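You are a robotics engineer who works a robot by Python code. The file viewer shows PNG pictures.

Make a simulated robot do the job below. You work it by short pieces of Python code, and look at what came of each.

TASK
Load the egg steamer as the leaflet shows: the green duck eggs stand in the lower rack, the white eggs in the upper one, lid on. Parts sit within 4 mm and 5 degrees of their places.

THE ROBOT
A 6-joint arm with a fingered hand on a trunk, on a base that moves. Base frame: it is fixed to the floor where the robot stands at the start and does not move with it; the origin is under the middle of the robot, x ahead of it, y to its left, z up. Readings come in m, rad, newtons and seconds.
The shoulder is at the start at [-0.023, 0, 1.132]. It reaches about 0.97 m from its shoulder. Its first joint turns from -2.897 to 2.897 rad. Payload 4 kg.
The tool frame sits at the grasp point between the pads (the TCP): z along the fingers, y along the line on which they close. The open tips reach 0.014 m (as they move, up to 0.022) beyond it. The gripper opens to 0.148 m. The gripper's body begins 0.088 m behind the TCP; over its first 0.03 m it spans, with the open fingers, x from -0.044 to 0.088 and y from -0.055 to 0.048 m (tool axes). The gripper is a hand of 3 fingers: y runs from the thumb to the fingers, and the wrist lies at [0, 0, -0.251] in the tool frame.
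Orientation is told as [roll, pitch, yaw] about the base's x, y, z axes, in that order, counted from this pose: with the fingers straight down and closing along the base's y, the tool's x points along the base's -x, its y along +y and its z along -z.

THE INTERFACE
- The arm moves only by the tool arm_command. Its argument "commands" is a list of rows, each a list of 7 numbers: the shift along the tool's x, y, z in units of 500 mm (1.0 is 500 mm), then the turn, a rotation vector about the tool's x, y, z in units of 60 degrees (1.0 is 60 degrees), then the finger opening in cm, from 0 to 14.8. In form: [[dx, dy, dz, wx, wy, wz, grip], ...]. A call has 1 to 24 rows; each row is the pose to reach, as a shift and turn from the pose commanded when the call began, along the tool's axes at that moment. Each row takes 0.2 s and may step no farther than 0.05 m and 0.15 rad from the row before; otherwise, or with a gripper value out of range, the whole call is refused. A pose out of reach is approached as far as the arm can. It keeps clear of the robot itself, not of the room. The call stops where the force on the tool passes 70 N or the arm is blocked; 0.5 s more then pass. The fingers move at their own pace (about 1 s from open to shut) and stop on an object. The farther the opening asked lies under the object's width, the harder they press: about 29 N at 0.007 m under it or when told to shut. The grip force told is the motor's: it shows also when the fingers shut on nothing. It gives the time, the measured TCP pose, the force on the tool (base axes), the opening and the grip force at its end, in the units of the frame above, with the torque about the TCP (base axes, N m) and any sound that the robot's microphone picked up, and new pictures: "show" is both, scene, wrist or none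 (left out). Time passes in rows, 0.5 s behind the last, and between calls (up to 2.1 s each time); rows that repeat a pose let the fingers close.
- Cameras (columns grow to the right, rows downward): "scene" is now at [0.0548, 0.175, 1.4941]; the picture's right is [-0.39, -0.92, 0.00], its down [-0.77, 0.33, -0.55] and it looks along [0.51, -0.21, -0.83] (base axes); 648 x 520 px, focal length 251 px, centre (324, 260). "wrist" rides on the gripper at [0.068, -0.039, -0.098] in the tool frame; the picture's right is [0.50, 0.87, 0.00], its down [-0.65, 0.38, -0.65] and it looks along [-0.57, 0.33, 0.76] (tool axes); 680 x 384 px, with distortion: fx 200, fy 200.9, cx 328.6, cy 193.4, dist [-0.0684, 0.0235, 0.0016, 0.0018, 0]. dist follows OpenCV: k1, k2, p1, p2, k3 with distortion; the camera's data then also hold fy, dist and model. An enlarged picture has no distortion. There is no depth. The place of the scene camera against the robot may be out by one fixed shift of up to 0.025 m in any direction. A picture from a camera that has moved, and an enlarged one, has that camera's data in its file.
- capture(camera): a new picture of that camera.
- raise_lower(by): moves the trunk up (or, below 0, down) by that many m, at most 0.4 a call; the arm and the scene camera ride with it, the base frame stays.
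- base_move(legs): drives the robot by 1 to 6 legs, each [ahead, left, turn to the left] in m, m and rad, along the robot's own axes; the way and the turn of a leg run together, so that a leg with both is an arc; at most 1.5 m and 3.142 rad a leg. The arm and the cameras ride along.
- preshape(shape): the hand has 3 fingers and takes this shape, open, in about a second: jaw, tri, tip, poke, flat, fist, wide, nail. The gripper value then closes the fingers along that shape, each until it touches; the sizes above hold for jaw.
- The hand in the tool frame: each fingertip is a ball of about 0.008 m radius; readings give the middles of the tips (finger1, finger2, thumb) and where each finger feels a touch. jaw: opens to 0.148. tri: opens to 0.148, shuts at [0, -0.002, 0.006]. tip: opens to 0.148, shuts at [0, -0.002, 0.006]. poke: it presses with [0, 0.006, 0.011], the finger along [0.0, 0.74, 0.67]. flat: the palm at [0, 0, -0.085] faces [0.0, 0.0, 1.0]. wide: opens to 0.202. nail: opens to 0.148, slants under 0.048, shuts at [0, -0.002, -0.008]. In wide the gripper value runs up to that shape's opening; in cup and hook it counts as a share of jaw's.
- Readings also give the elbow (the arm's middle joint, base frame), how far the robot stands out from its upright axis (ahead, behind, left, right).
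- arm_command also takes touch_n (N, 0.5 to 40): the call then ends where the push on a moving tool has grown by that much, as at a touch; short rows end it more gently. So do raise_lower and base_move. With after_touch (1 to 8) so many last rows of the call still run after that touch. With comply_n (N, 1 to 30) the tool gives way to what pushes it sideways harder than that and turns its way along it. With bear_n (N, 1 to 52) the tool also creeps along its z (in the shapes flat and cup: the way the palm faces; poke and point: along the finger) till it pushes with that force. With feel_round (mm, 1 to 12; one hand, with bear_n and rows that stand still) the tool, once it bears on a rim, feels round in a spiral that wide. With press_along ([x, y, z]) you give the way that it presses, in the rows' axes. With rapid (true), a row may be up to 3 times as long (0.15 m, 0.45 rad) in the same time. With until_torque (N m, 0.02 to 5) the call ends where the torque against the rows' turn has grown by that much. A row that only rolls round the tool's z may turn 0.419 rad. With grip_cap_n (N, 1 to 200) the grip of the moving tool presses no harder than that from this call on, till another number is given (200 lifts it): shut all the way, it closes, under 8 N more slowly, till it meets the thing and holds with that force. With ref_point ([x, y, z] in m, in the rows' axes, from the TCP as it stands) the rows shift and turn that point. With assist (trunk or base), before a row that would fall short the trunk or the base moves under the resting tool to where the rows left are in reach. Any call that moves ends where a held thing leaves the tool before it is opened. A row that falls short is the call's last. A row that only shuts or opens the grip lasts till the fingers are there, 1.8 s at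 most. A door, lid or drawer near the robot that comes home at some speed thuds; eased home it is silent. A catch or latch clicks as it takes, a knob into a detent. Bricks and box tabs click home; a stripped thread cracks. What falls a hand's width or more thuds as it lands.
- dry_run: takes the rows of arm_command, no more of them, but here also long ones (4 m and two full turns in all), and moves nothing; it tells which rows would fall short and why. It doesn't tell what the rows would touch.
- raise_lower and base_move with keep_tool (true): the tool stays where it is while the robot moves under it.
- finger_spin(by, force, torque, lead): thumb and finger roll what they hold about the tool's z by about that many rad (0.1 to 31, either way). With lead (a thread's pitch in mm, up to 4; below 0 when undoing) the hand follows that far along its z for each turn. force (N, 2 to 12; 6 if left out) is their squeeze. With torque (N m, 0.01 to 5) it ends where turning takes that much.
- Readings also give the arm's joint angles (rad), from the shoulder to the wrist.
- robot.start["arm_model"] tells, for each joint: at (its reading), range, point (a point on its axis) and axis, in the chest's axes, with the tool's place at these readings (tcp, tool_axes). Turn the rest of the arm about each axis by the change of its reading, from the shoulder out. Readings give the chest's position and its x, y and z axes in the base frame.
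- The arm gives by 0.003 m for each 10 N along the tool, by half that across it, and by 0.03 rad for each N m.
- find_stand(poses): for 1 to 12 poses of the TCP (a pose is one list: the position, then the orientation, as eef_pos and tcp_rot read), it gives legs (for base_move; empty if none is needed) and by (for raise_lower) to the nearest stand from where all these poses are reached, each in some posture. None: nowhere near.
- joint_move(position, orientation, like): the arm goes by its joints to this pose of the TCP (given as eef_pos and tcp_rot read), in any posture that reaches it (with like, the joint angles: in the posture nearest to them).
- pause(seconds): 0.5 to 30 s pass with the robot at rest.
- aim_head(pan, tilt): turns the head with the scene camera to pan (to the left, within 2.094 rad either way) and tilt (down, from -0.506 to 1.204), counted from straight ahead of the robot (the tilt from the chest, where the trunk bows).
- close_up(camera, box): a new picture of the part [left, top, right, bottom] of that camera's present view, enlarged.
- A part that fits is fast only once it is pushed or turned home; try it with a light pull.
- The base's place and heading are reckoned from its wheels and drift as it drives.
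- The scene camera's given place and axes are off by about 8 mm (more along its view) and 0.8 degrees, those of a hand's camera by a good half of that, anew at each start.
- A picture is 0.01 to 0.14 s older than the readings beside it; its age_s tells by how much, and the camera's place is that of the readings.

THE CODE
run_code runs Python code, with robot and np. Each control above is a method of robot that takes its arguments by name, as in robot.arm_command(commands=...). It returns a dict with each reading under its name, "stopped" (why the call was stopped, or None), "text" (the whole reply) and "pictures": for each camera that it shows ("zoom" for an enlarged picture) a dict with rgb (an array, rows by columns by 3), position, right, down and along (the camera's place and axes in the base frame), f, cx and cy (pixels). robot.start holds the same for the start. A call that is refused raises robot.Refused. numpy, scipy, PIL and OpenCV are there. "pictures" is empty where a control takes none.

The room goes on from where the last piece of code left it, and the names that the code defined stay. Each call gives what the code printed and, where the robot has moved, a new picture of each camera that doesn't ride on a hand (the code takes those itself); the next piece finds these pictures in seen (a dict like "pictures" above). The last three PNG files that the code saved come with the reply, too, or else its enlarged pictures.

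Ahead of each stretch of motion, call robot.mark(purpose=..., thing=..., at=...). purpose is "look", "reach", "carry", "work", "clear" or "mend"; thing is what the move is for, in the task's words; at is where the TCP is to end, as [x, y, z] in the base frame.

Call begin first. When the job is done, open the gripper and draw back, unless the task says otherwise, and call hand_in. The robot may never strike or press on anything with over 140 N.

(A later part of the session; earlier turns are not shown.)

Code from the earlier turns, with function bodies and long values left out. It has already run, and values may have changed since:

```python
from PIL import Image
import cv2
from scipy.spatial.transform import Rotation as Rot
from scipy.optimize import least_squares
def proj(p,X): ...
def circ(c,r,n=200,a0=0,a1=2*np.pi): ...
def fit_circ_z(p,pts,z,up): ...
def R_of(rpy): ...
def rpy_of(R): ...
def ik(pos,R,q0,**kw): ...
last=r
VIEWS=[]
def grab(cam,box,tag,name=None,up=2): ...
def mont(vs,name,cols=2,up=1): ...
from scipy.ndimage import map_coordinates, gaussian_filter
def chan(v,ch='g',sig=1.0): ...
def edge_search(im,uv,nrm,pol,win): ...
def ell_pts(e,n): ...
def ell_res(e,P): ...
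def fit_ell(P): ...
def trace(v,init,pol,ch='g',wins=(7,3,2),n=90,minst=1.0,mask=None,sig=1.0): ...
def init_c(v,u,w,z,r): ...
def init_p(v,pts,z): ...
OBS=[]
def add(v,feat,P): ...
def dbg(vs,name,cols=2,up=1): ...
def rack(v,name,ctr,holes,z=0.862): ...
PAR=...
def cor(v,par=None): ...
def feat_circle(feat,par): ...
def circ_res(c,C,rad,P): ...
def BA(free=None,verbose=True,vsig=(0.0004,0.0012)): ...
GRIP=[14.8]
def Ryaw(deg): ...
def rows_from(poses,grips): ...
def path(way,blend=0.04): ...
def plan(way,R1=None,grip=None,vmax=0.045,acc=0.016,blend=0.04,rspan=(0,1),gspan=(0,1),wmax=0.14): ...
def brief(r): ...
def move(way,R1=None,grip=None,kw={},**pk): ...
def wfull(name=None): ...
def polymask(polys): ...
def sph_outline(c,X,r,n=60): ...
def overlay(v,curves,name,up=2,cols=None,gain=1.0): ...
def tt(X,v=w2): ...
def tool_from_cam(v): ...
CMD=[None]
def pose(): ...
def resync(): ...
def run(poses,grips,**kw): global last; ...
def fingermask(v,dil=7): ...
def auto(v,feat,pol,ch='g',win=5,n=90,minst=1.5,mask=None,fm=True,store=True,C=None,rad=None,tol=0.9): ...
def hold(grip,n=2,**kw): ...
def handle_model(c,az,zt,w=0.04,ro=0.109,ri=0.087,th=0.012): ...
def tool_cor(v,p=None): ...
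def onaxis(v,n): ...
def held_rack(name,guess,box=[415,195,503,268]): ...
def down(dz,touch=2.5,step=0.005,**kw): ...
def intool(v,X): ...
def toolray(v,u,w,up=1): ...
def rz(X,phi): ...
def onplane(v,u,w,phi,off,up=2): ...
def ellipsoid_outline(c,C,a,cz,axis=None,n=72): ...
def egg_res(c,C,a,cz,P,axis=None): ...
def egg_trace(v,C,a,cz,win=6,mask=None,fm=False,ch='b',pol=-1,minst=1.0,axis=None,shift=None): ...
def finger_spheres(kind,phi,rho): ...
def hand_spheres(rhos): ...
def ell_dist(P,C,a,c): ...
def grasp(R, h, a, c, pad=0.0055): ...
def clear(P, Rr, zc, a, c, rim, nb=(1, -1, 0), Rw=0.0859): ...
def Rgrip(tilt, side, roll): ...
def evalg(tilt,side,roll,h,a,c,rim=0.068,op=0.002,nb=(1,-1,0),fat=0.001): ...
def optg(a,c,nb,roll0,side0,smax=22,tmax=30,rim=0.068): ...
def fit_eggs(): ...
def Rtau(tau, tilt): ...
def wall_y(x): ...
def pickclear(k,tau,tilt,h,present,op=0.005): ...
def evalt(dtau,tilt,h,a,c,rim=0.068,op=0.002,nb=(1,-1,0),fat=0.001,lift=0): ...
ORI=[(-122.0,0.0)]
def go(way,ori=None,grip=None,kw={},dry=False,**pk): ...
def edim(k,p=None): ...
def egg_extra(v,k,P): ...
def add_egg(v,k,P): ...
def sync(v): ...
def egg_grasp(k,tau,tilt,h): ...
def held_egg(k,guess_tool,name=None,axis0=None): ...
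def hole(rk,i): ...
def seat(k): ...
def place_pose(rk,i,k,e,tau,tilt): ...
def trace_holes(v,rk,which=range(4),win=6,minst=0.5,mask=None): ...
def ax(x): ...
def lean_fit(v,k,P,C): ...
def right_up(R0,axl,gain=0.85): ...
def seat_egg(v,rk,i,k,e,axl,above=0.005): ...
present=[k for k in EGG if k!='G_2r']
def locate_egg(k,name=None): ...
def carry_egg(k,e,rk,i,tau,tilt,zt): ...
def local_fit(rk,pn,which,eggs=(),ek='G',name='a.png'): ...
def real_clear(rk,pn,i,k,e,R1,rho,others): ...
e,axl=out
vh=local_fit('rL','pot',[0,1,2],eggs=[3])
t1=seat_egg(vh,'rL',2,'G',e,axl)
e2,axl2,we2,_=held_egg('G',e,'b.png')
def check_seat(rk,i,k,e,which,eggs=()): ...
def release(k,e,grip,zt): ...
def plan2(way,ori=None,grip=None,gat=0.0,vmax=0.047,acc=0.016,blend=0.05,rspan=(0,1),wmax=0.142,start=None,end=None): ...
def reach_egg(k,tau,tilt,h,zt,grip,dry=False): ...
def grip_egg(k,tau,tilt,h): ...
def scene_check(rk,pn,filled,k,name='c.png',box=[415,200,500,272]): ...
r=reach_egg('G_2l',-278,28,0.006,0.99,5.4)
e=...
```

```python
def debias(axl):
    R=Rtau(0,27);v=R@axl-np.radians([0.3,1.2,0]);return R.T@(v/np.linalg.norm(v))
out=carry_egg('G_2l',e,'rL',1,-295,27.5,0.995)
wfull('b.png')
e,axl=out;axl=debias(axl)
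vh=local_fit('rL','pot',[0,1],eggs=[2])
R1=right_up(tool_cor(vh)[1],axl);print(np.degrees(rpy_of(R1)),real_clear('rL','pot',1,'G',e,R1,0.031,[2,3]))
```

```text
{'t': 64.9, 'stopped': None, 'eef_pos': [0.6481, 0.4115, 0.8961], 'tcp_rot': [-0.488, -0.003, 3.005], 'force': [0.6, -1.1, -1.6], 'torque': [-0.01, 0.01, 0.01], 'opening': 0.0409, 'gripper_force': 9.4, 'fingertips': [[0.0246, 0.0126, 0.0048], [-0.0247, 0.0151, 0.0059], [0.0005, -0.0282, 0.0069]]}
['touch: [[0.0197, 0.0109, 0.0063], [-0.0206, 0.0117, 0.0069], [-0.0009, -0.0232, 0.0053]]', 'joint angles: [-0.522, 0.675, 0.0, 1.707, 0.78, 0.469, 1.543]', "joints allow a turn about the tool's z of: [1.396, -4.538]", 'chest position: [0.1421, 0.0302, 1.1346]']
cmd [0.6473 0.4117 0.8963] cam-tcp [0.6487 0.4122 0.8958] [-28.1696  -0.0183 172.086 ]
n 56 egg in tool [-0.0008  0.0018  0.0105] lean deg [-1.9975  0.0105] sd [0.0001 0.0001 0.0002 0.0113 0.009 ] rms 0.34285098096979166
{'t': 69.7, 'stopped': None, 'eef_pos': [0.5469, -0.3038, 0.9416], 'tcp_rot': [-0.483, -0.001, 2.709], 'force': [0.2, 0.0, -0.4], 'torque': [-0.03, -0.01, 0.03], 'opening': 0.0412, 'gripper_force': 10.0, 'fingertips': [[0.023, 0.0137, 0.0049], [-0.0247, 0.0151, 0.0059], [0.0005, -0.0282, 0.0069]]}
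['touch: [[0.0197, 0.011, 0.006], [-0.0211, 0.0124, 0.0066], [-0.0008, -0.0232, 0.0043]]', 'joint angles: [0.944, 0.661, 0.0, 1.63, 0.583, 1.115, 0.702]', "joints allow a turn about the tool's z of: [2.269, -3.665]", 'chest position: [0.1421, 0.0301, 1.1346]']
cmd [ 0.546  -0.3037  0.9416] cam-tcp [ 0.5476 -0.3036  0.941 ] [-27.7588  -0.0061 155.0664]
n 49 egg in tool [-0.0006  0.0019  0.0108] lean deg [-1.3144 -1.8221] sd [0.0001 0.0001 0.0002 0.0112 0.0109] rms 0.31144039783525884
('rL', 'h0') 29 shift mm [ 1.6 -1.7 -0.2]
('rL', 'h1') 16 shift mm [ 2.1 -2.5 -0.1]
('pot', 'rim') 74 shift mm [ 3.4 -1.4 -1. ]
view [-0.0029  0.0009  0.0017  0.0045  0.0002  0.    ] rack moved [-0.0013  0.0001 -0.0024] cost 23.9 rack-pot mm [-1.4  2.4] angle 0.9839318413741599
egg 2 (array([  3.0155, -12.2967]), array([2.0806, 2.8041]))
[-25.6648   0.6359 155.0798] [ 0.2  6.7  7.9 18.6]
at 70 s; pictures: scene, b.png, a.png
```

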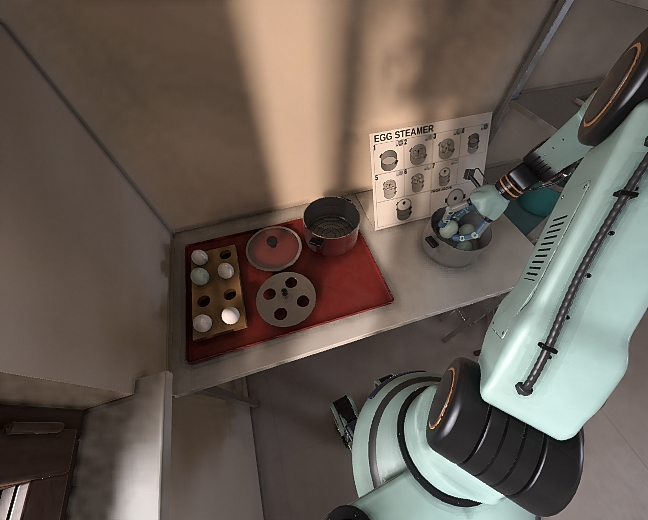

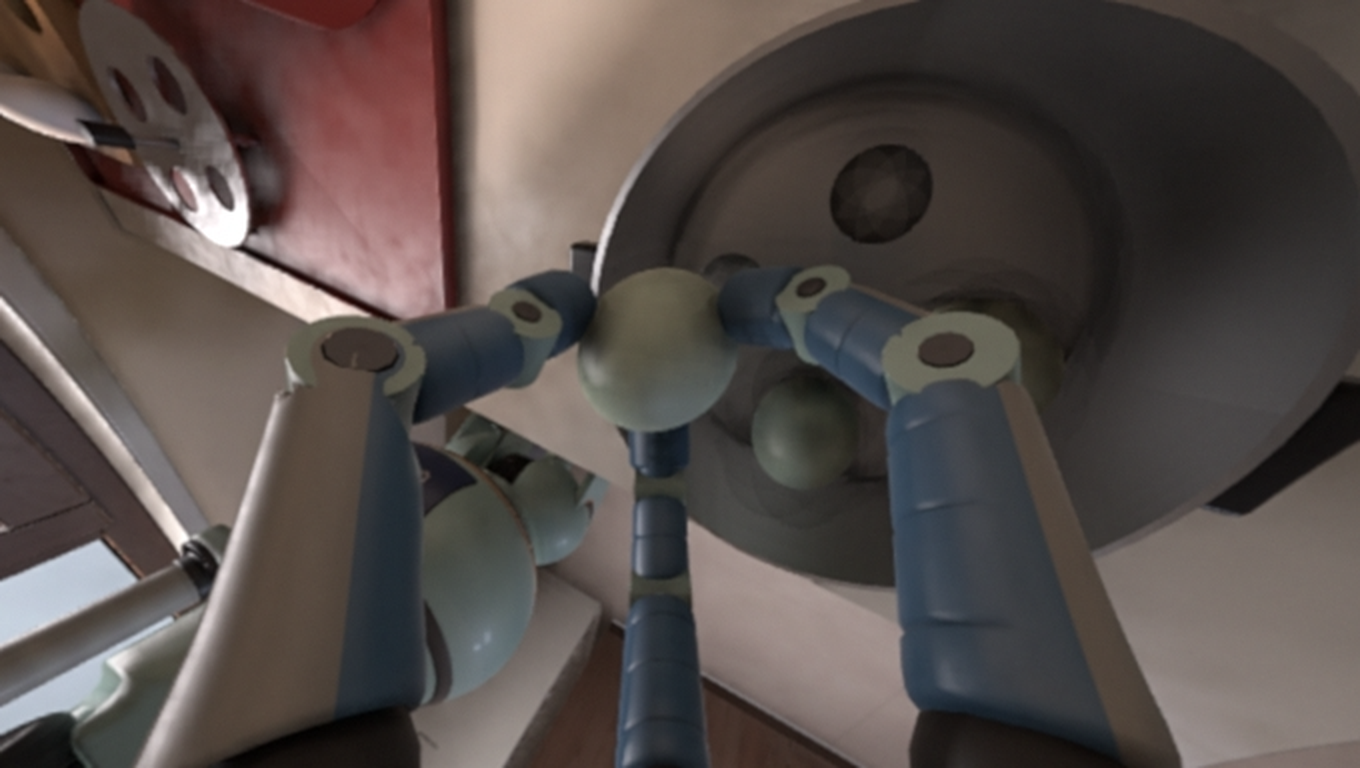

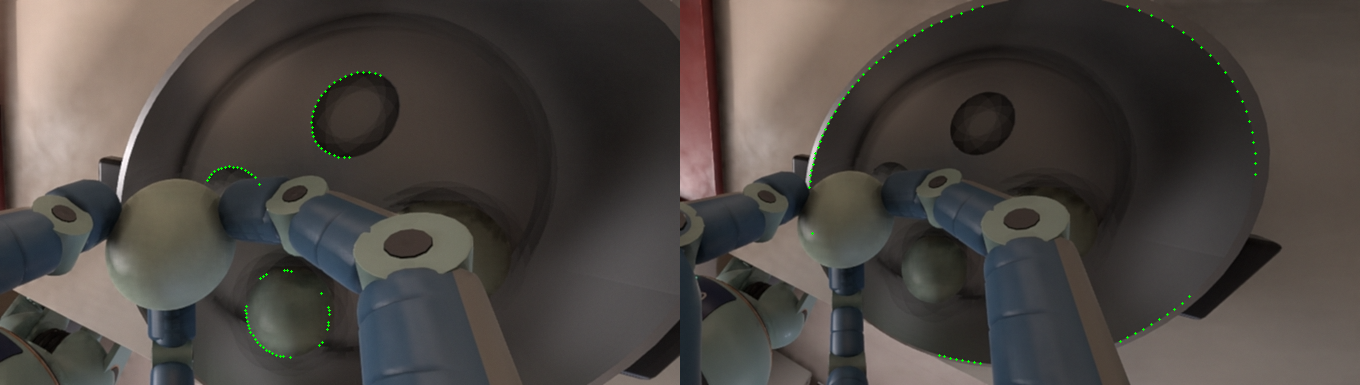

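```python
def scan(rk,pn,i,k,e,R1,rho,others):
    best=None
    for dz in range(-10,11,2):
        Rz=Rot.from_euler('z',dz,degrees=True).as_matrix()@R1;cl=real_clear(rk,pn,i,k,e,Rz,rho,others);print(dz,cl,end='; ')
        if best is None or cl.min()>best[0]: best=(cl.min(),dz)
    print('\nbest',best);return best[1]
dz=scan('rL','pot',1,'G',e,R1,0.031,[2,3])
v=grab('wrist',[360,175,445,255],'egg2')
overlay(v,[ellipsoid_outline(cor(v),hole('rL',2)+[0,0,seat('G')],*edim('G'))],'a.png',gain=2.5)
sx=scene_check('rL','pot',[3,2],'G',name='b.png')
```

```text
-10 [-5.6 -1.8 17.  11.9]; -8 [-4.1 -0.1 15.1 13. ]; -6 [-2.5  1.6 13.3 14.2]; -4 [-1.   3.3 11.5 15.6]; -2 [ 0.5  5.   9.7 17. ]; 0 [ 0.2  6.7  7.9 18.6]; 2 [-0.1  8.4  6.1 20.3]; 4 [-0.4 10.1  4.3 22.1]; 6 [-0.6 11.8  2.5 23.9]; 8 [-0.8 13.5  0.8 25.8]; 10 [-1.  15.2 -0.9 27.8]; 
best (np.float64(0.5), -2)
at 70 s; pictures: a.png, b.png
```

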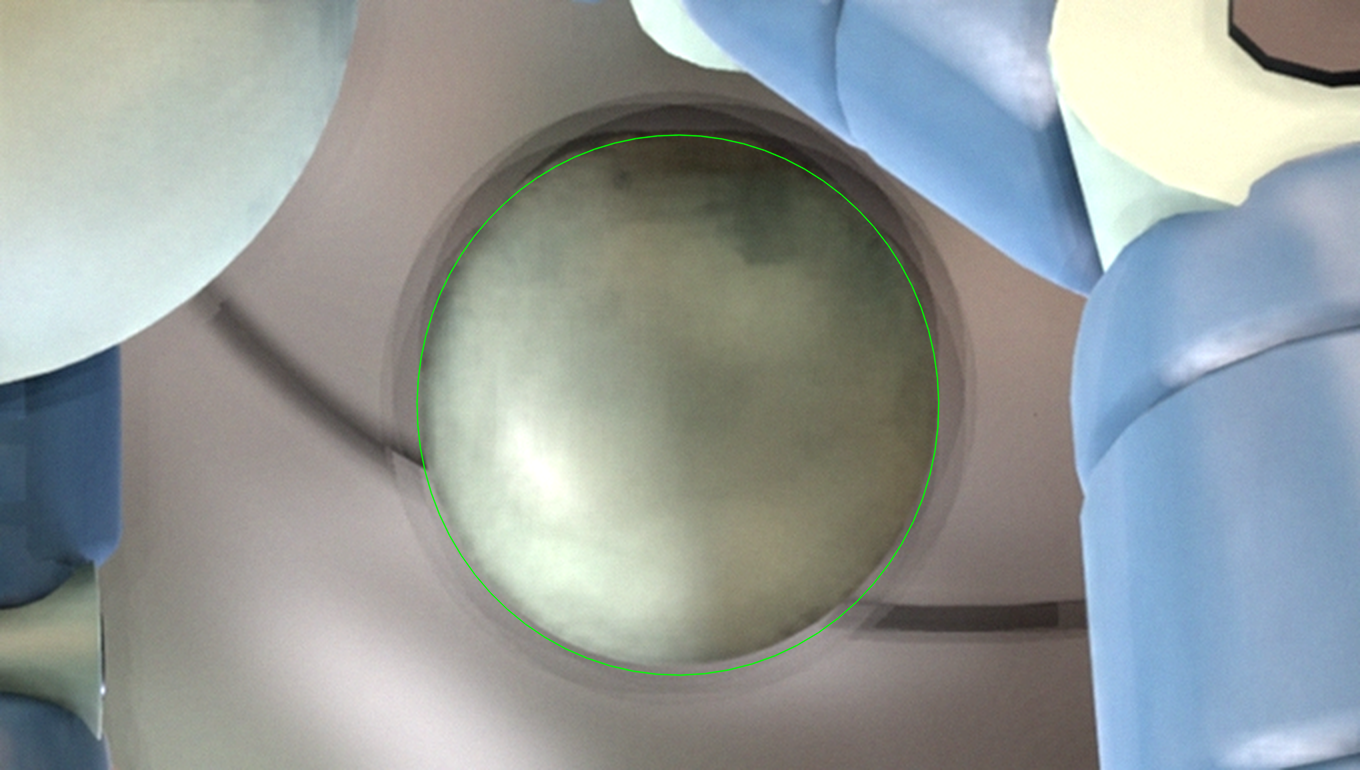

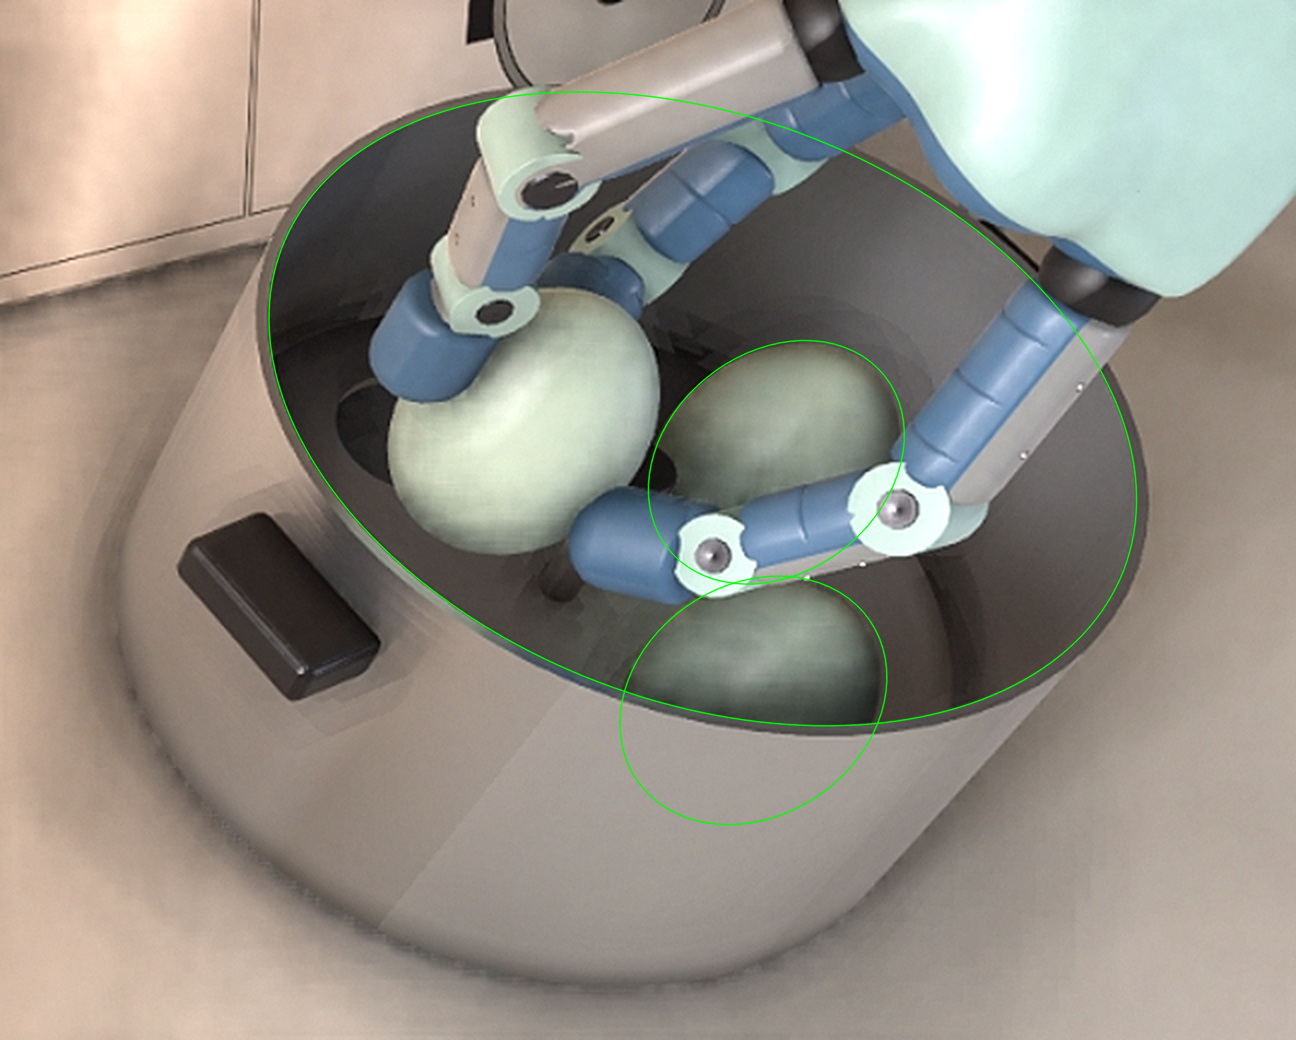

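```python
for v in VIEWS:
    if v['cam']=='wrist' and v['t'] in (52.0,last['t']) and v['tag'] in('rack','pot'):
        v['dbg']=[]
        if v['tag']=='rack': trace_holes(v,'rL',[0,1,2] if v['t']==52.0 else [0,1],win=4)
        else: auto(v,('pot','rim'),1,'r',n=160,win=3,minst=0.6,tol=1.2)
BA(free=['rL','pot','vw_16.2','vw_29.3','vw_32.2','vw_52.0','vw_%.1f'%last['t']],vsig=(0.0012,0.003),verbose=2)
print(PAR['rL'][:3]-PAR['pot'],np.degrees(PAR['rL'][3]))
R1=right_up(tool_cor(vh)[1],axl);dz=scan('rL','pot',1,'G',e,R1,0.031,[2,3])
```

```text
('rL', 'h0') 9 shift mm [ 0.6  0.2 -0. ]
('rL', 'h1') 28 shift mm [ 0.9 -0.3 -0.3]
('rL', 'h2') 12 shift mm [ 1.8 -0.1  0. ]
('pot', 'rim') 69 shift mm [-0.2  0.1  0.1]
('rL', 'h0') 29 shift mm [ 0.  0. -0.]
('rL', 'h1') 16 shift mm [ 0.4 -0.1 -0.4]
('pot', 'rim') 76 shift mm [-0.  0.  0.]
rL [ 0.5464 -0.3501  0.8512  0.0162] +- [0.0001 0.0002 0.0002 0.0021]
pot [ 0.5476 -0.3521  0.9167] +- [0.0001 0.0002 0.0002]
vw_16.2 [-0.0005  0.0013  0.002  -0.0015  0.0012  0.0013] +- [0.0004 0.0005 0.0004 0.0032 0.0032 0.0024]
vw_29.3 [-0.002   0.0031  0.0014 -0.0017 -0.0029 -0.0022] +- [0.0005 0.0005 0.0003 0.0028 0.0028 0.0022]
vw_32.2 [-0.0021  0.0014  0.001   0.0011  0.0006 -0.005 ] +- [0.0004 0.0005 0.0004 0.0032 0.0028 0.0026]
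vw_52.0 [ 0.0021 -0.0018  0.002   0.0068  0.0182 -0.003 ] +- [0.0012 0.001  0.0004 0.0054 0.0063 0.0025]
vw_69.7 [-0.0024  0.0012  0.0011 -0.0002  0.0019 -0.0029] +- [0.0005 0.0005 0.0003 0.0024 0.0028 0.0026]
cost 317.45506572413825 [0.29, 0.24, 0.19, 0.34, 0.26, 1.0, 0.3, 0.44, 0.31, 0.25, 0.27, 1.65, 0.19, 0.32, 0.32, 0.22, 0.15, 0.17, 0.17, 0.32, 1.09, 0.31, 0.31, 0.34, 0.43, 0.25, 0.52, 1.09, 0.09, 0.35, 0.22, 0.16, 0.25, 0.41, 0.2, 0.27, 0.32, 0.17, 0.28, 0.21, 0.11, 0.67, 0.22, 0.31, 0.44, 0.13, 0.27, 0.23, 0.47, 0.29, 0.22, 0.35, 0.26, 0.35, 0.58, 0.25, 0.34, 0.62, 0.2, 0.39, 0.26, 0.21, 0.26, 0.42, 0.83, 0.23, 0.52, 0.58, 0.53, 1.26, 0.2, 0.33, 0.33, 0.33, 0.5, 0.1, 0.68, 1.45]
[-0.0012  0.002  -0.0655] 0.9306983202564849
-10 [-5.3 -1.9 17.1 11.9]; -8 [-3.8 -0.2 15.3 13. ]; -6 [-2.3  1.5 13.5 14.2]; -4 [-0.8  3.2 11.7 15.5]; -2 [ 0.8  4.9  9.9 17. ]; 0 [ 0.5  6.6  8.1 18.6]; 2 [ 0.2  8.3  6.3 20.2]; 4 [-0.1 10.   4.5 22. ]; 6 [-0.3 11.7  2.7 23.8]; 8 [-0.5 13.4  0.9 25.7]; 10 [-0.7 15.1 -0.8 27.7]; 
best (np.float64(0.8), -2)
at 70 s; pictures: none, as the robot has not moved
```

```python
def seat_egg(v,rk,i,k,e,R1,above=0.005):
    t0,R0=tool_cor(v);CMD[0]=(t0,R0);t1=hole(rk,i)+[0,0,seat(k)]-R1@e
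    print('shift',np.round((t1-t0)*1000,1))
    move([t1+[0,0,0.7*(t0[2]-t1[2])],t1+[0,0,above]],R1,None,blend=0.012,acc=0.006,vmax=0.014,rspan=(0,0.4))
    if last['stopped'] or np.linalg.norm(last['force'])>3.5: print('CONTACT EARLY');return t1
    down(above+0.006,2.5,0.0022)
    return t1
R1=Rot.from_euler('z',-1,degrees=True).as_matrix()@right_up(tool_cor(vh)[1],axl,0.45);print(real_clear('rL','pot',1,'G',e,R1,0.031,[2,3]),np.degrees(R1@axl))
t1=seat_egg(vh,'rL',1,'G',e,R1);print('expected',t1)
e2,axl2,we2,_=held_egg('G',e,'b.png')
d=check_seat('rL',1,'G',e2,[0],[])
```

```text
[ 1.6  5.7  8.5 16.7] [-0.1611 -1.4198 57.278 ]
shift [ -0.4  -1.8 -60.7]
{'t': 71.2, 'stopped': None, 'eef_pos': [0.5464, -0.3061, 0.8857], 'tcp_rot': [-0.459, 0.005, 2.693], 'force': [0.0, -0.1, -0.4], 'torque': [0.01, 0.0, -0.01], 'opening': 0.0412, 'gripper_force': 9.7, 'fingertips': [[0.023, 0.0137, 0.0049], [-0.0247, 0.0151, 0.0059], [0.0005, -0.0282, 0.0069]]}
['touch: [[0.0183, 0.0105, 0.0063], [-0.0204, 0.0121, 0.0077], [-0.0012, -0.0226, 0.0045]]', 'joint angles: [0.93, 0.749, 0.0, 1.651, 0.618, 0.993, 0.651]', "joints allow a turn about the tool's z of: [2.269, -3.665]", 'chest position: [0.1422, 0.03, 1.1346]']
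cmd [ 0.5447 -0.3041  0.8864] cam-tcp [ 0.5479 -0.3061  0.8852] [-26.4027   0.4846 154.2941]
{'t': 72.6, 'stopped': "stopped in row 4: the force on the tool changed by as much as was asked; the commanded pose now lies on the row's line, as far along as the tool got", 'eef_pos': [0.5467, -0.3061, 0.8792], 'tcp_rot': [-0.46, 0.008, 2.693], 'force': [1.2, -0.6, 0.2], 'torque': [-0.02, -0.01, 0.02], 'opening': 0.041, 'gripper_force': 9.9, 'fingertips': [[0.0229, 0.0143, 0.006], [-0.0255, 0.014, 0.0066], [0.0005, -0.0282, 0.0069]]}
['touch: [[0.0189, 0.0107, 0.0057], [-0.0212, 0.0107, 0.0068], [-0.0008, -0.0227, 0.0045]]', 'joint angles: [0.93, 0.757, 0.0, 1.649, 0.621, 0.984, 0.648]', "joints allow a turn about the tool's z of: [2.269, -3.665]", 'chest position: [0.1421, 0.0302, 1.1346]', "stopped in row 4: the force on the tool changed by as much as was asked; the commanded pose now lies on the row's line, as far along as the tool got"]
cmd [ 0.5473 -0.3058  0.8789] cam-tcp [ 0.5479 -0.3055  0.8786] [-26.2388   0.5131 154.159 ]
expected [ 0.5447 -0.3041  0.8814]
n 37 egg in tool [-0.0011  0.0019  0.0114] lean deg [-3.8587  1.6294] sd [0.0001 0.0001 0.0003 0.0149 0.0113] rms 0.26926634345567424
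('rL', 'h0') 28 shift mm [ 3.2 -0.6 -0.5]
egg - seat mm [-0.3 -0.2 -0. ] [-0.0031  0.0009  0.0033  0.0002  0.0005 -0.    ]
at 73 s; pictures: scene, b.png, a.png
```

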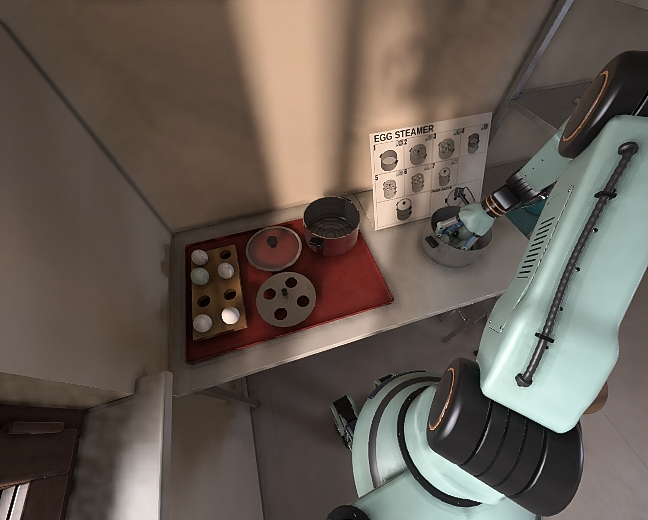

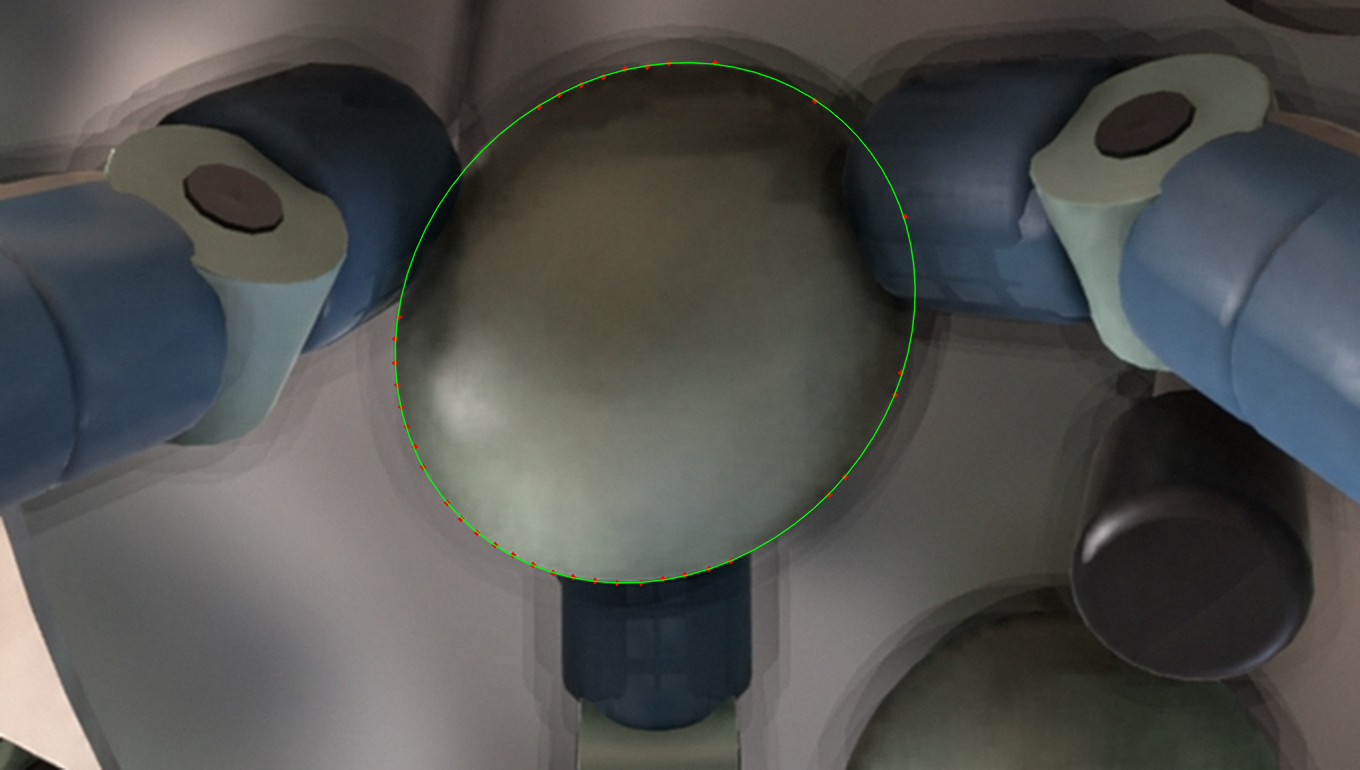

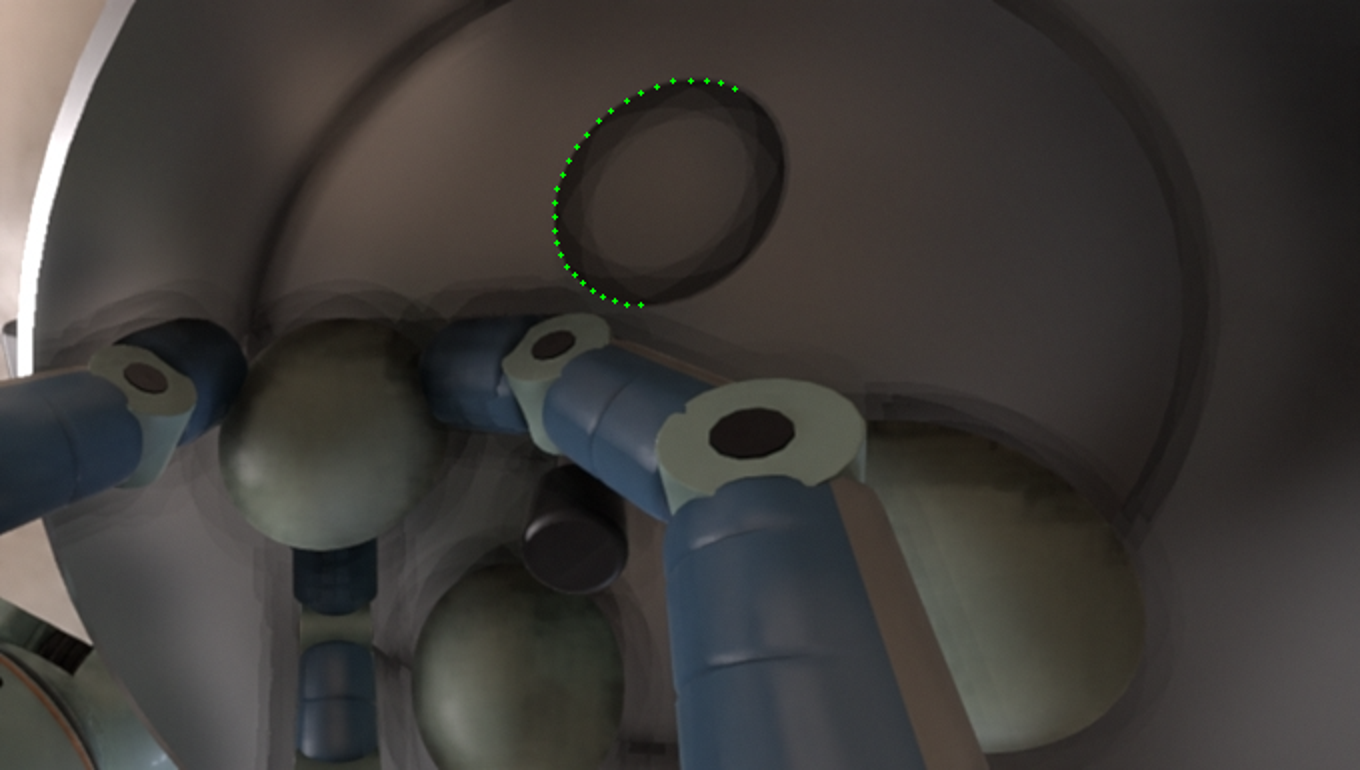

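```python
def chan(v,ch='g',sig=1.0):
    a=v['rgb'].astype(float)
    if ch=='green':
        b=np.stack([gaussian_filter(a[...,i],1.5) for i in range(3)],-1);return 300*(2*b[...,1]-b[...,0]-b[...,2])/(b.sum(2)+15)
    if ch=='log': return gaussian_filter(60*np.log(a.mean(2)+3),sig)
    return gaussian_filter({'g':a[...,1],'r':a[...,0],'l':a.mean(2),'b':a[...,2]}[ch],sig)
def avg_zoom(cam,box,n=6):
    v=grab(cam,box,'avg');A=v['rgb'].astype(float)
    for _ in range(n-1): A+=robot.close_up(camera=cam,box=box)['pictures']['zoom']['rgb']
    v['rgb']=np.round(A/n).astype(np.uint8);return v
v=avg_zoom('wrist',[265,125,400,245]);t0,R0=tool_cor(v)
P=egg_trace(v,t0+R0@e2,*edim('G'),win=6,fm=True,pol=-1,ch='green',minst=0.4)
C,ln,sd=lean_fit(v,'G',P,t0+R0@e2);print(len(P),R0.T@(C-t0),ln,sd)
G=chan(v,'green');im=np.clip((G+10)*6,0,255).astype(np.uint8);im=np.stack([im]*3,-1)
for u,w_ in P: cv2.circle(im,(int(u),int(w_)),1,(255,0,0),-1)
Image.fromarray(im).resize((1360,770)).save('a.png')
sx=scene_check('rL','pot',[3,2,1],'G',name='b.png')
```

```text
32 [-0.0014  0.0015  0.0105] [ 0.4365 -2.9768] [0.9801 0.783 ]
at 73 s; pictures: a.png, b.png
```

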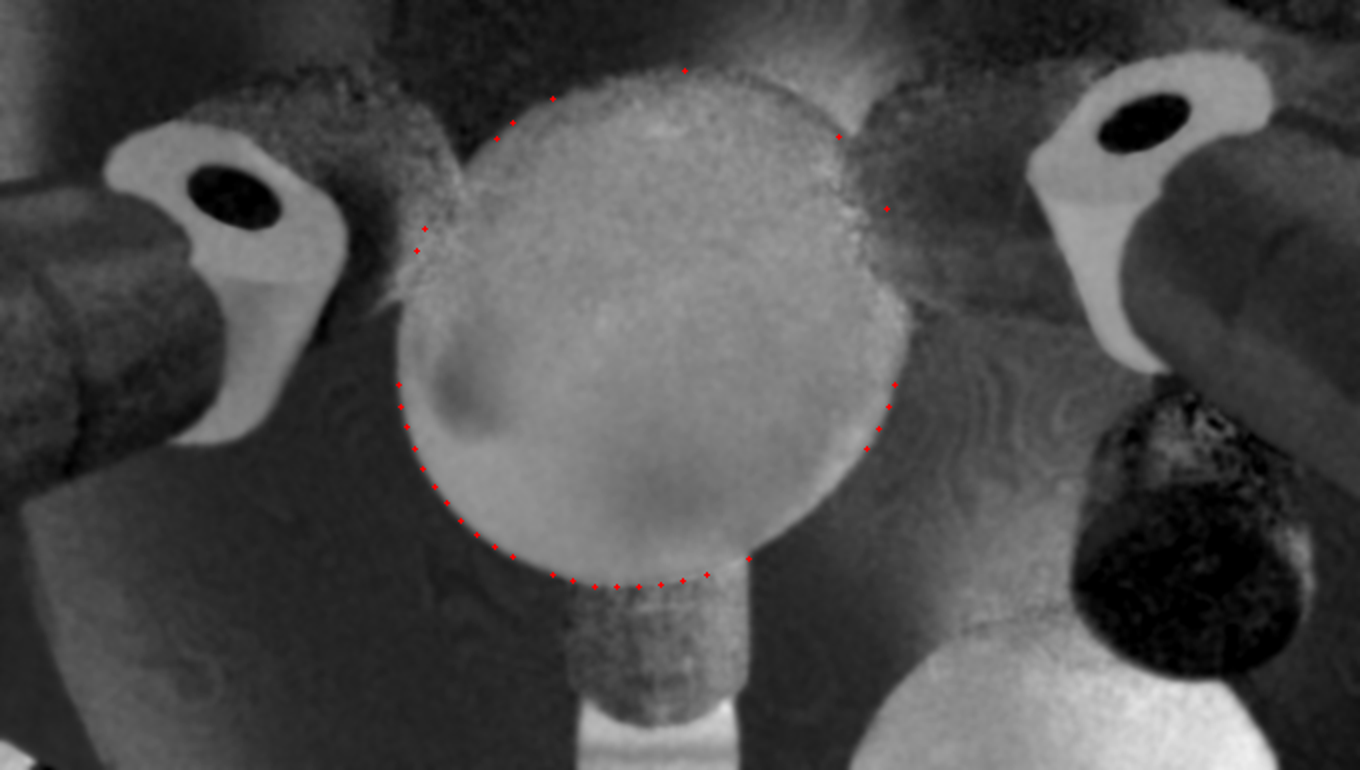

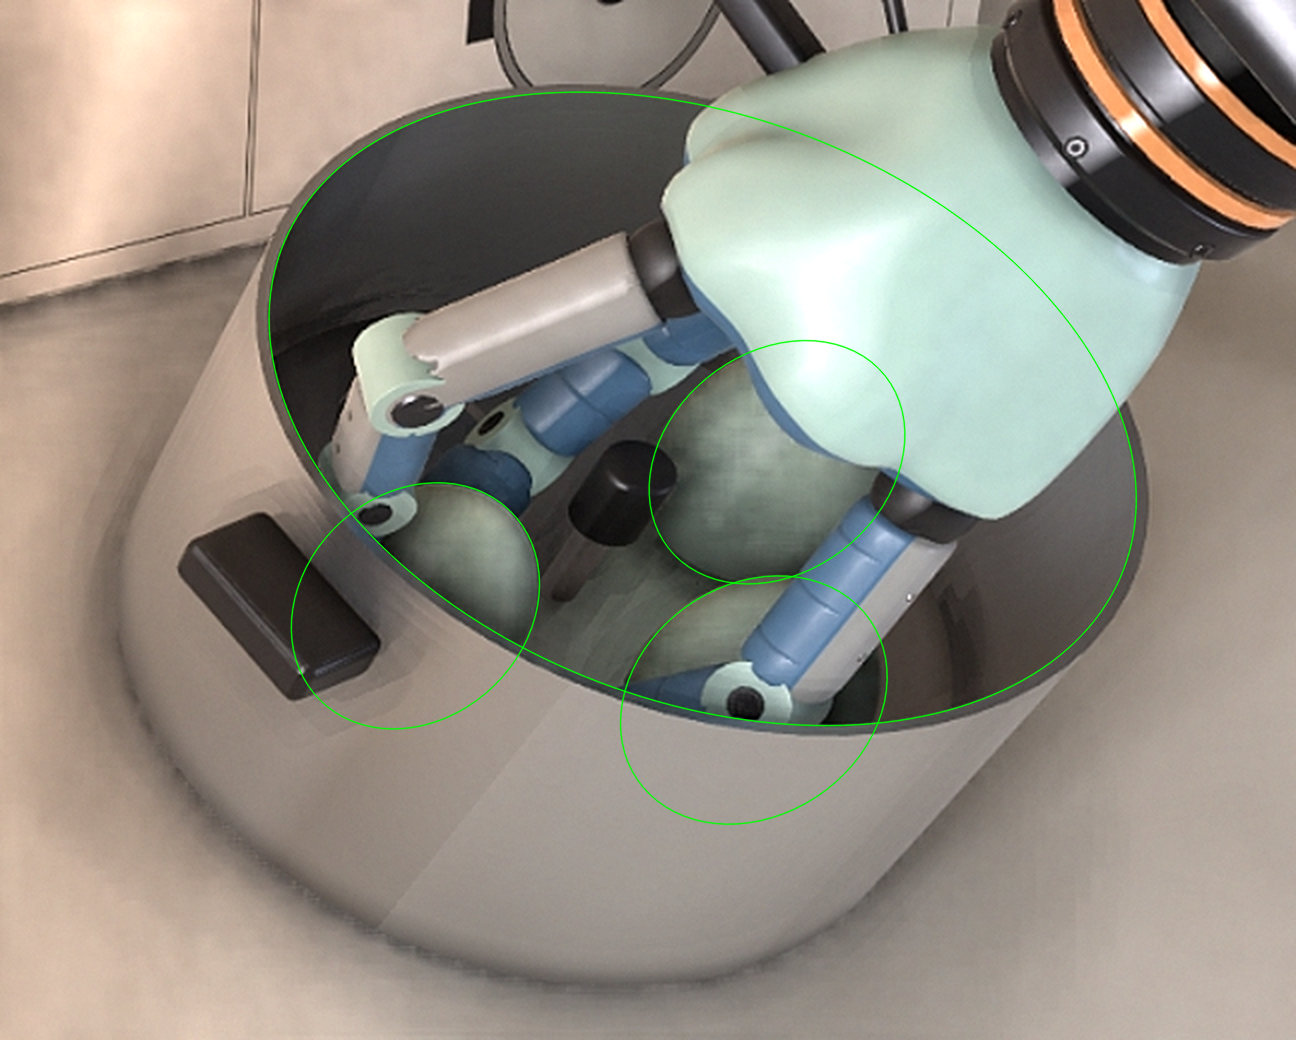

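```python
release('G',e2,4.8,0.98)
def best_place(rk,pn,i,k,others,taus,tilts,hs):
    out=[]
    for h in hs:
        for tl in tilts:
            for tau in taus:
                R=Rtau(tau,tl);t,rho,sl=grasp(R,h,*edim(k));cl=real_clear(rk,pn,i,k,-R.T@t,R,rho+0.002,others);out.append((cl.min(),h,tl,tau,cl,np.round(sl)))
    for h in hs:
        for o in sorted([o for o in out if o[1]==h],key=lambda o:-o[0])[:2]: print(o[1:])
best_place('rL','pot',0,'G',[1,2,3],range(-334,-322,1),(16,18,20,22,25),(0.006,0.007,0.008))
```

```text
{'t': 73.7, 'stopped': None, 'eef_pos': [0.5467, -0.306, 0.8791], 'tcp_rot': [-0.46, 0.008, 2.693], 'force': [0.3, -0.5, 0.0], 'torque': [0.0, 0.05, 0.0], 'opening': 0.0468, 'gripper_force': 0.0, 'fingertips': [[0.0274, 0.0159, 0.0057], [-0.0282, 0.0163, 0.0061], [0.0003, -0.0329, 0.006]]}
['mean force: [0.25, -0.16, 0.11]', 'joint angles: [0.93, 0.757, 0.0, 1.651, 0.621, 0.984, 0.648]', "joints allow a turn about the tool's z of: [2.269, -3.665]", 'chest position: [0.1421, 0.0302, 1.1346]']
cmd [ 0.5473 -0.3058  0.8789] cam-tcp [ 0.5479 -0.3055  0.8785] [-26.2439   0.5034 154.145 ]
n 52 egg in tool [-0.001   0.0019  0.0112] lean deg [-3.7895  1.6519] sd [0.0001 0.0001 0.0002 0.011  0.0089] rms 0.2780152635462333
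(0.006, 22, -327, array([ 2. ,  1.1,  0.6, 17.1, 15. ]), array([12., 12., -1.]))
(0.006, 20, -326, array([ 0.4,  0.5,  1.4, 18.4, 16.4]), array([11., 11., -0.]))
(0.007, 22, -327, array([ 2.2,  1. ,  1. , 17.5, 15. ]), array([13., 13.,  1.]))
(0.007, 20, -327, array([ 0.9,  1.3,  1.1, 19.5, 15.7]), array([13., 13.,  1.]))
(0.008, 20, -327, array([ 1.3,  1.2,  1.6, 20. , 15.8]), array([14., 14.,  3.]))
(0.008, 20, -328, array([ 1.1,  2. ,  0.9, 20.6, 14.9]), array([14., 14.,  3.]))
at 74 s; pictures: scene, 226_zoom.png
```

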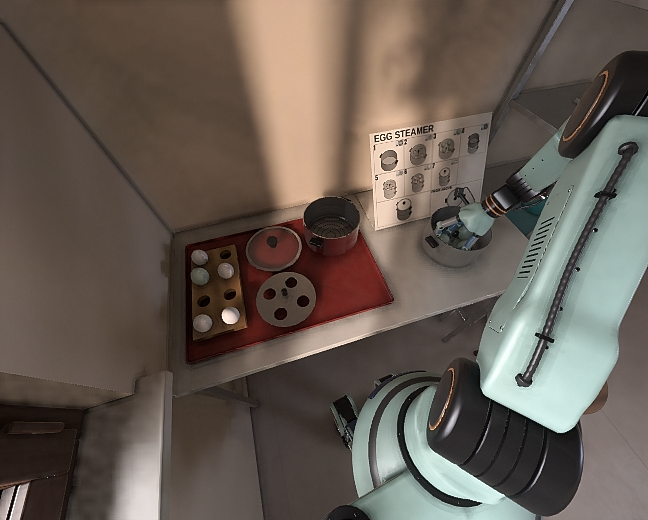

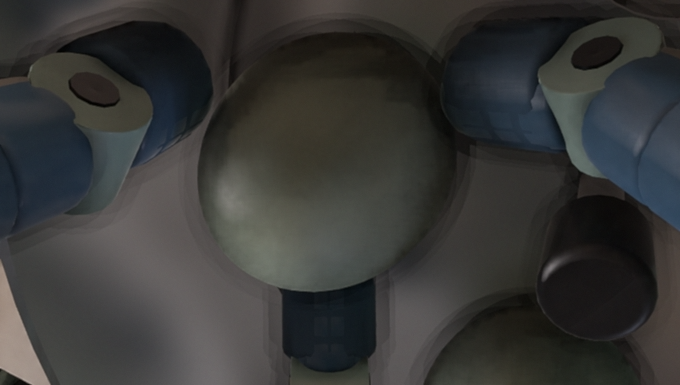

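```python
r=reach_egg('G_3l',-286,21.5,0.0075,0.99,5.4)
sx=scene_check('rL','pot',[3,2,1],'G')
e=None
if not r['stopped'] and locate_egg('G_3l'): e=grip_egg('G_3l',-286,21.5,0.0075)
print(e)
```

```text
pick clearance (np.float64(0.021703883957427006), np.float64(0.03378750038788964))
{'t': 78.6, 'stopped': None, 'eef_pos': [0.7137, 0.3836, 0.9262], 'tcp_rot': [-0.373, -0.001, 2.856], 'force': [-0.1, -0.2, -1.2], 'torque': [0.02, -0.01, 0.02], 'opening': 0.0534, 'gripper_force': 0.1, 'fingertips': [[0.0299, 0.0179, 0.0059], [-0.0299, 0.0175, 0.006], [0.0, -0.0357, 0.0063]]}
['joint angles: [-0.478, 0.702, 0.0, 1.484, 0.374, 0.618, 2.046]', "joints allow a turn about the tool's z of: [0.873, -5.061]", 'chest position: [0.1421, 0.0301, 1.1346]']
cmd [0.7127 0.3857 0.9242] cam-tcp [0.7154 0.3849 0.9251] [-21.437   -0.0776 163.5376]
G_3l 72 seen - model mm [ 0.9  0.4 -0.9] rms 0.24
{'t': 80.0, 'stopped': None, 'eef_pos': [0.7199, 0.403, 0.8724], 'tcp_rot': [-0.375, -0.003, 2.855], 'force': [0.5, 0.4, -0.2], 'torque': [-0.02, -0.01, -0.01], 'opening': 0.0534, 'gripper_force': 0.1, 'fingertips': [[0.0299, 0.0179, 0.0059], [-0.0299, 0.0175, 0.006], [0.0, -0.0357, 0.0063]]}
['joint angles: [-0.501, 0.824, 0.0, 1.421, 0.396, 0.557, 2.033]', "joints allow a turn about the tool's z of: [0.873, -5.061]", 'chest position: [0.1422, 0.0302, 1.1346]']
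cmd [0.7183 0.4051 0.873 ] cam-tcp [0.7198 0.405  0.8708] [-21.4499  -0.0505 163.572 ]
n 70 egg in tool [-0.0008  0.0014  0.0127] lean deg [-1.128   0.4483] sd [0.0001 0.0001 0.0002 0.0099 0.008 ] rms 0.34586831300913534
want [-0.      0.0015  0.0125]
{'t': 81.5, 'stopped': None, 'eef_pos': [0.7195, 0.403, 0.8725], 'tcp_rot': [-0.375, -0.003, 2.855], 'force': [-0.3, 0.7, -0.4], 'torque': [0.01, 0.04, 0.03], 'opening': 0.0406, 'gripper_force': 9.7, 'fingertips': [[0.0248, 0.0131, 0.0059], [-0.0245, 0.014, 0.0055], [-0.0001, -0.0285, 0.0058]]}
['mean force: [0.06, 0.2, 0.16]', 'touch: [[0.0191, 0.0119, 0.0065], [-0.0198, 0.0131, 0.0066], [0.0002, -0.0227, 0.0063]]', 'joint angles: [-0.501, 0.822, 0.0, 1.422, 0.398, 0.555, 2.033]', "joints allow a turn about the tool's z of: [0.873, -5.061]", 'chest position: [0.1421, 0.0302, 1.1346]']
cmd [0.7183 0.4051 0.873 ] cam-tcp [0.7194 0.405  0.8708] [-21.4776  -0.0447 163.5592]
n 59 egg in tool [-0.0005  0.0014  0.0127] lean deg [-1.5053 -0.6708] sd [0.0001 0.0001 0.0002 0.0103 0.0095] rms 0.3116181311392402
[-0.0005  0.0014  0.0127]
at 82 s; pictures: scene, c.png, b.png
```

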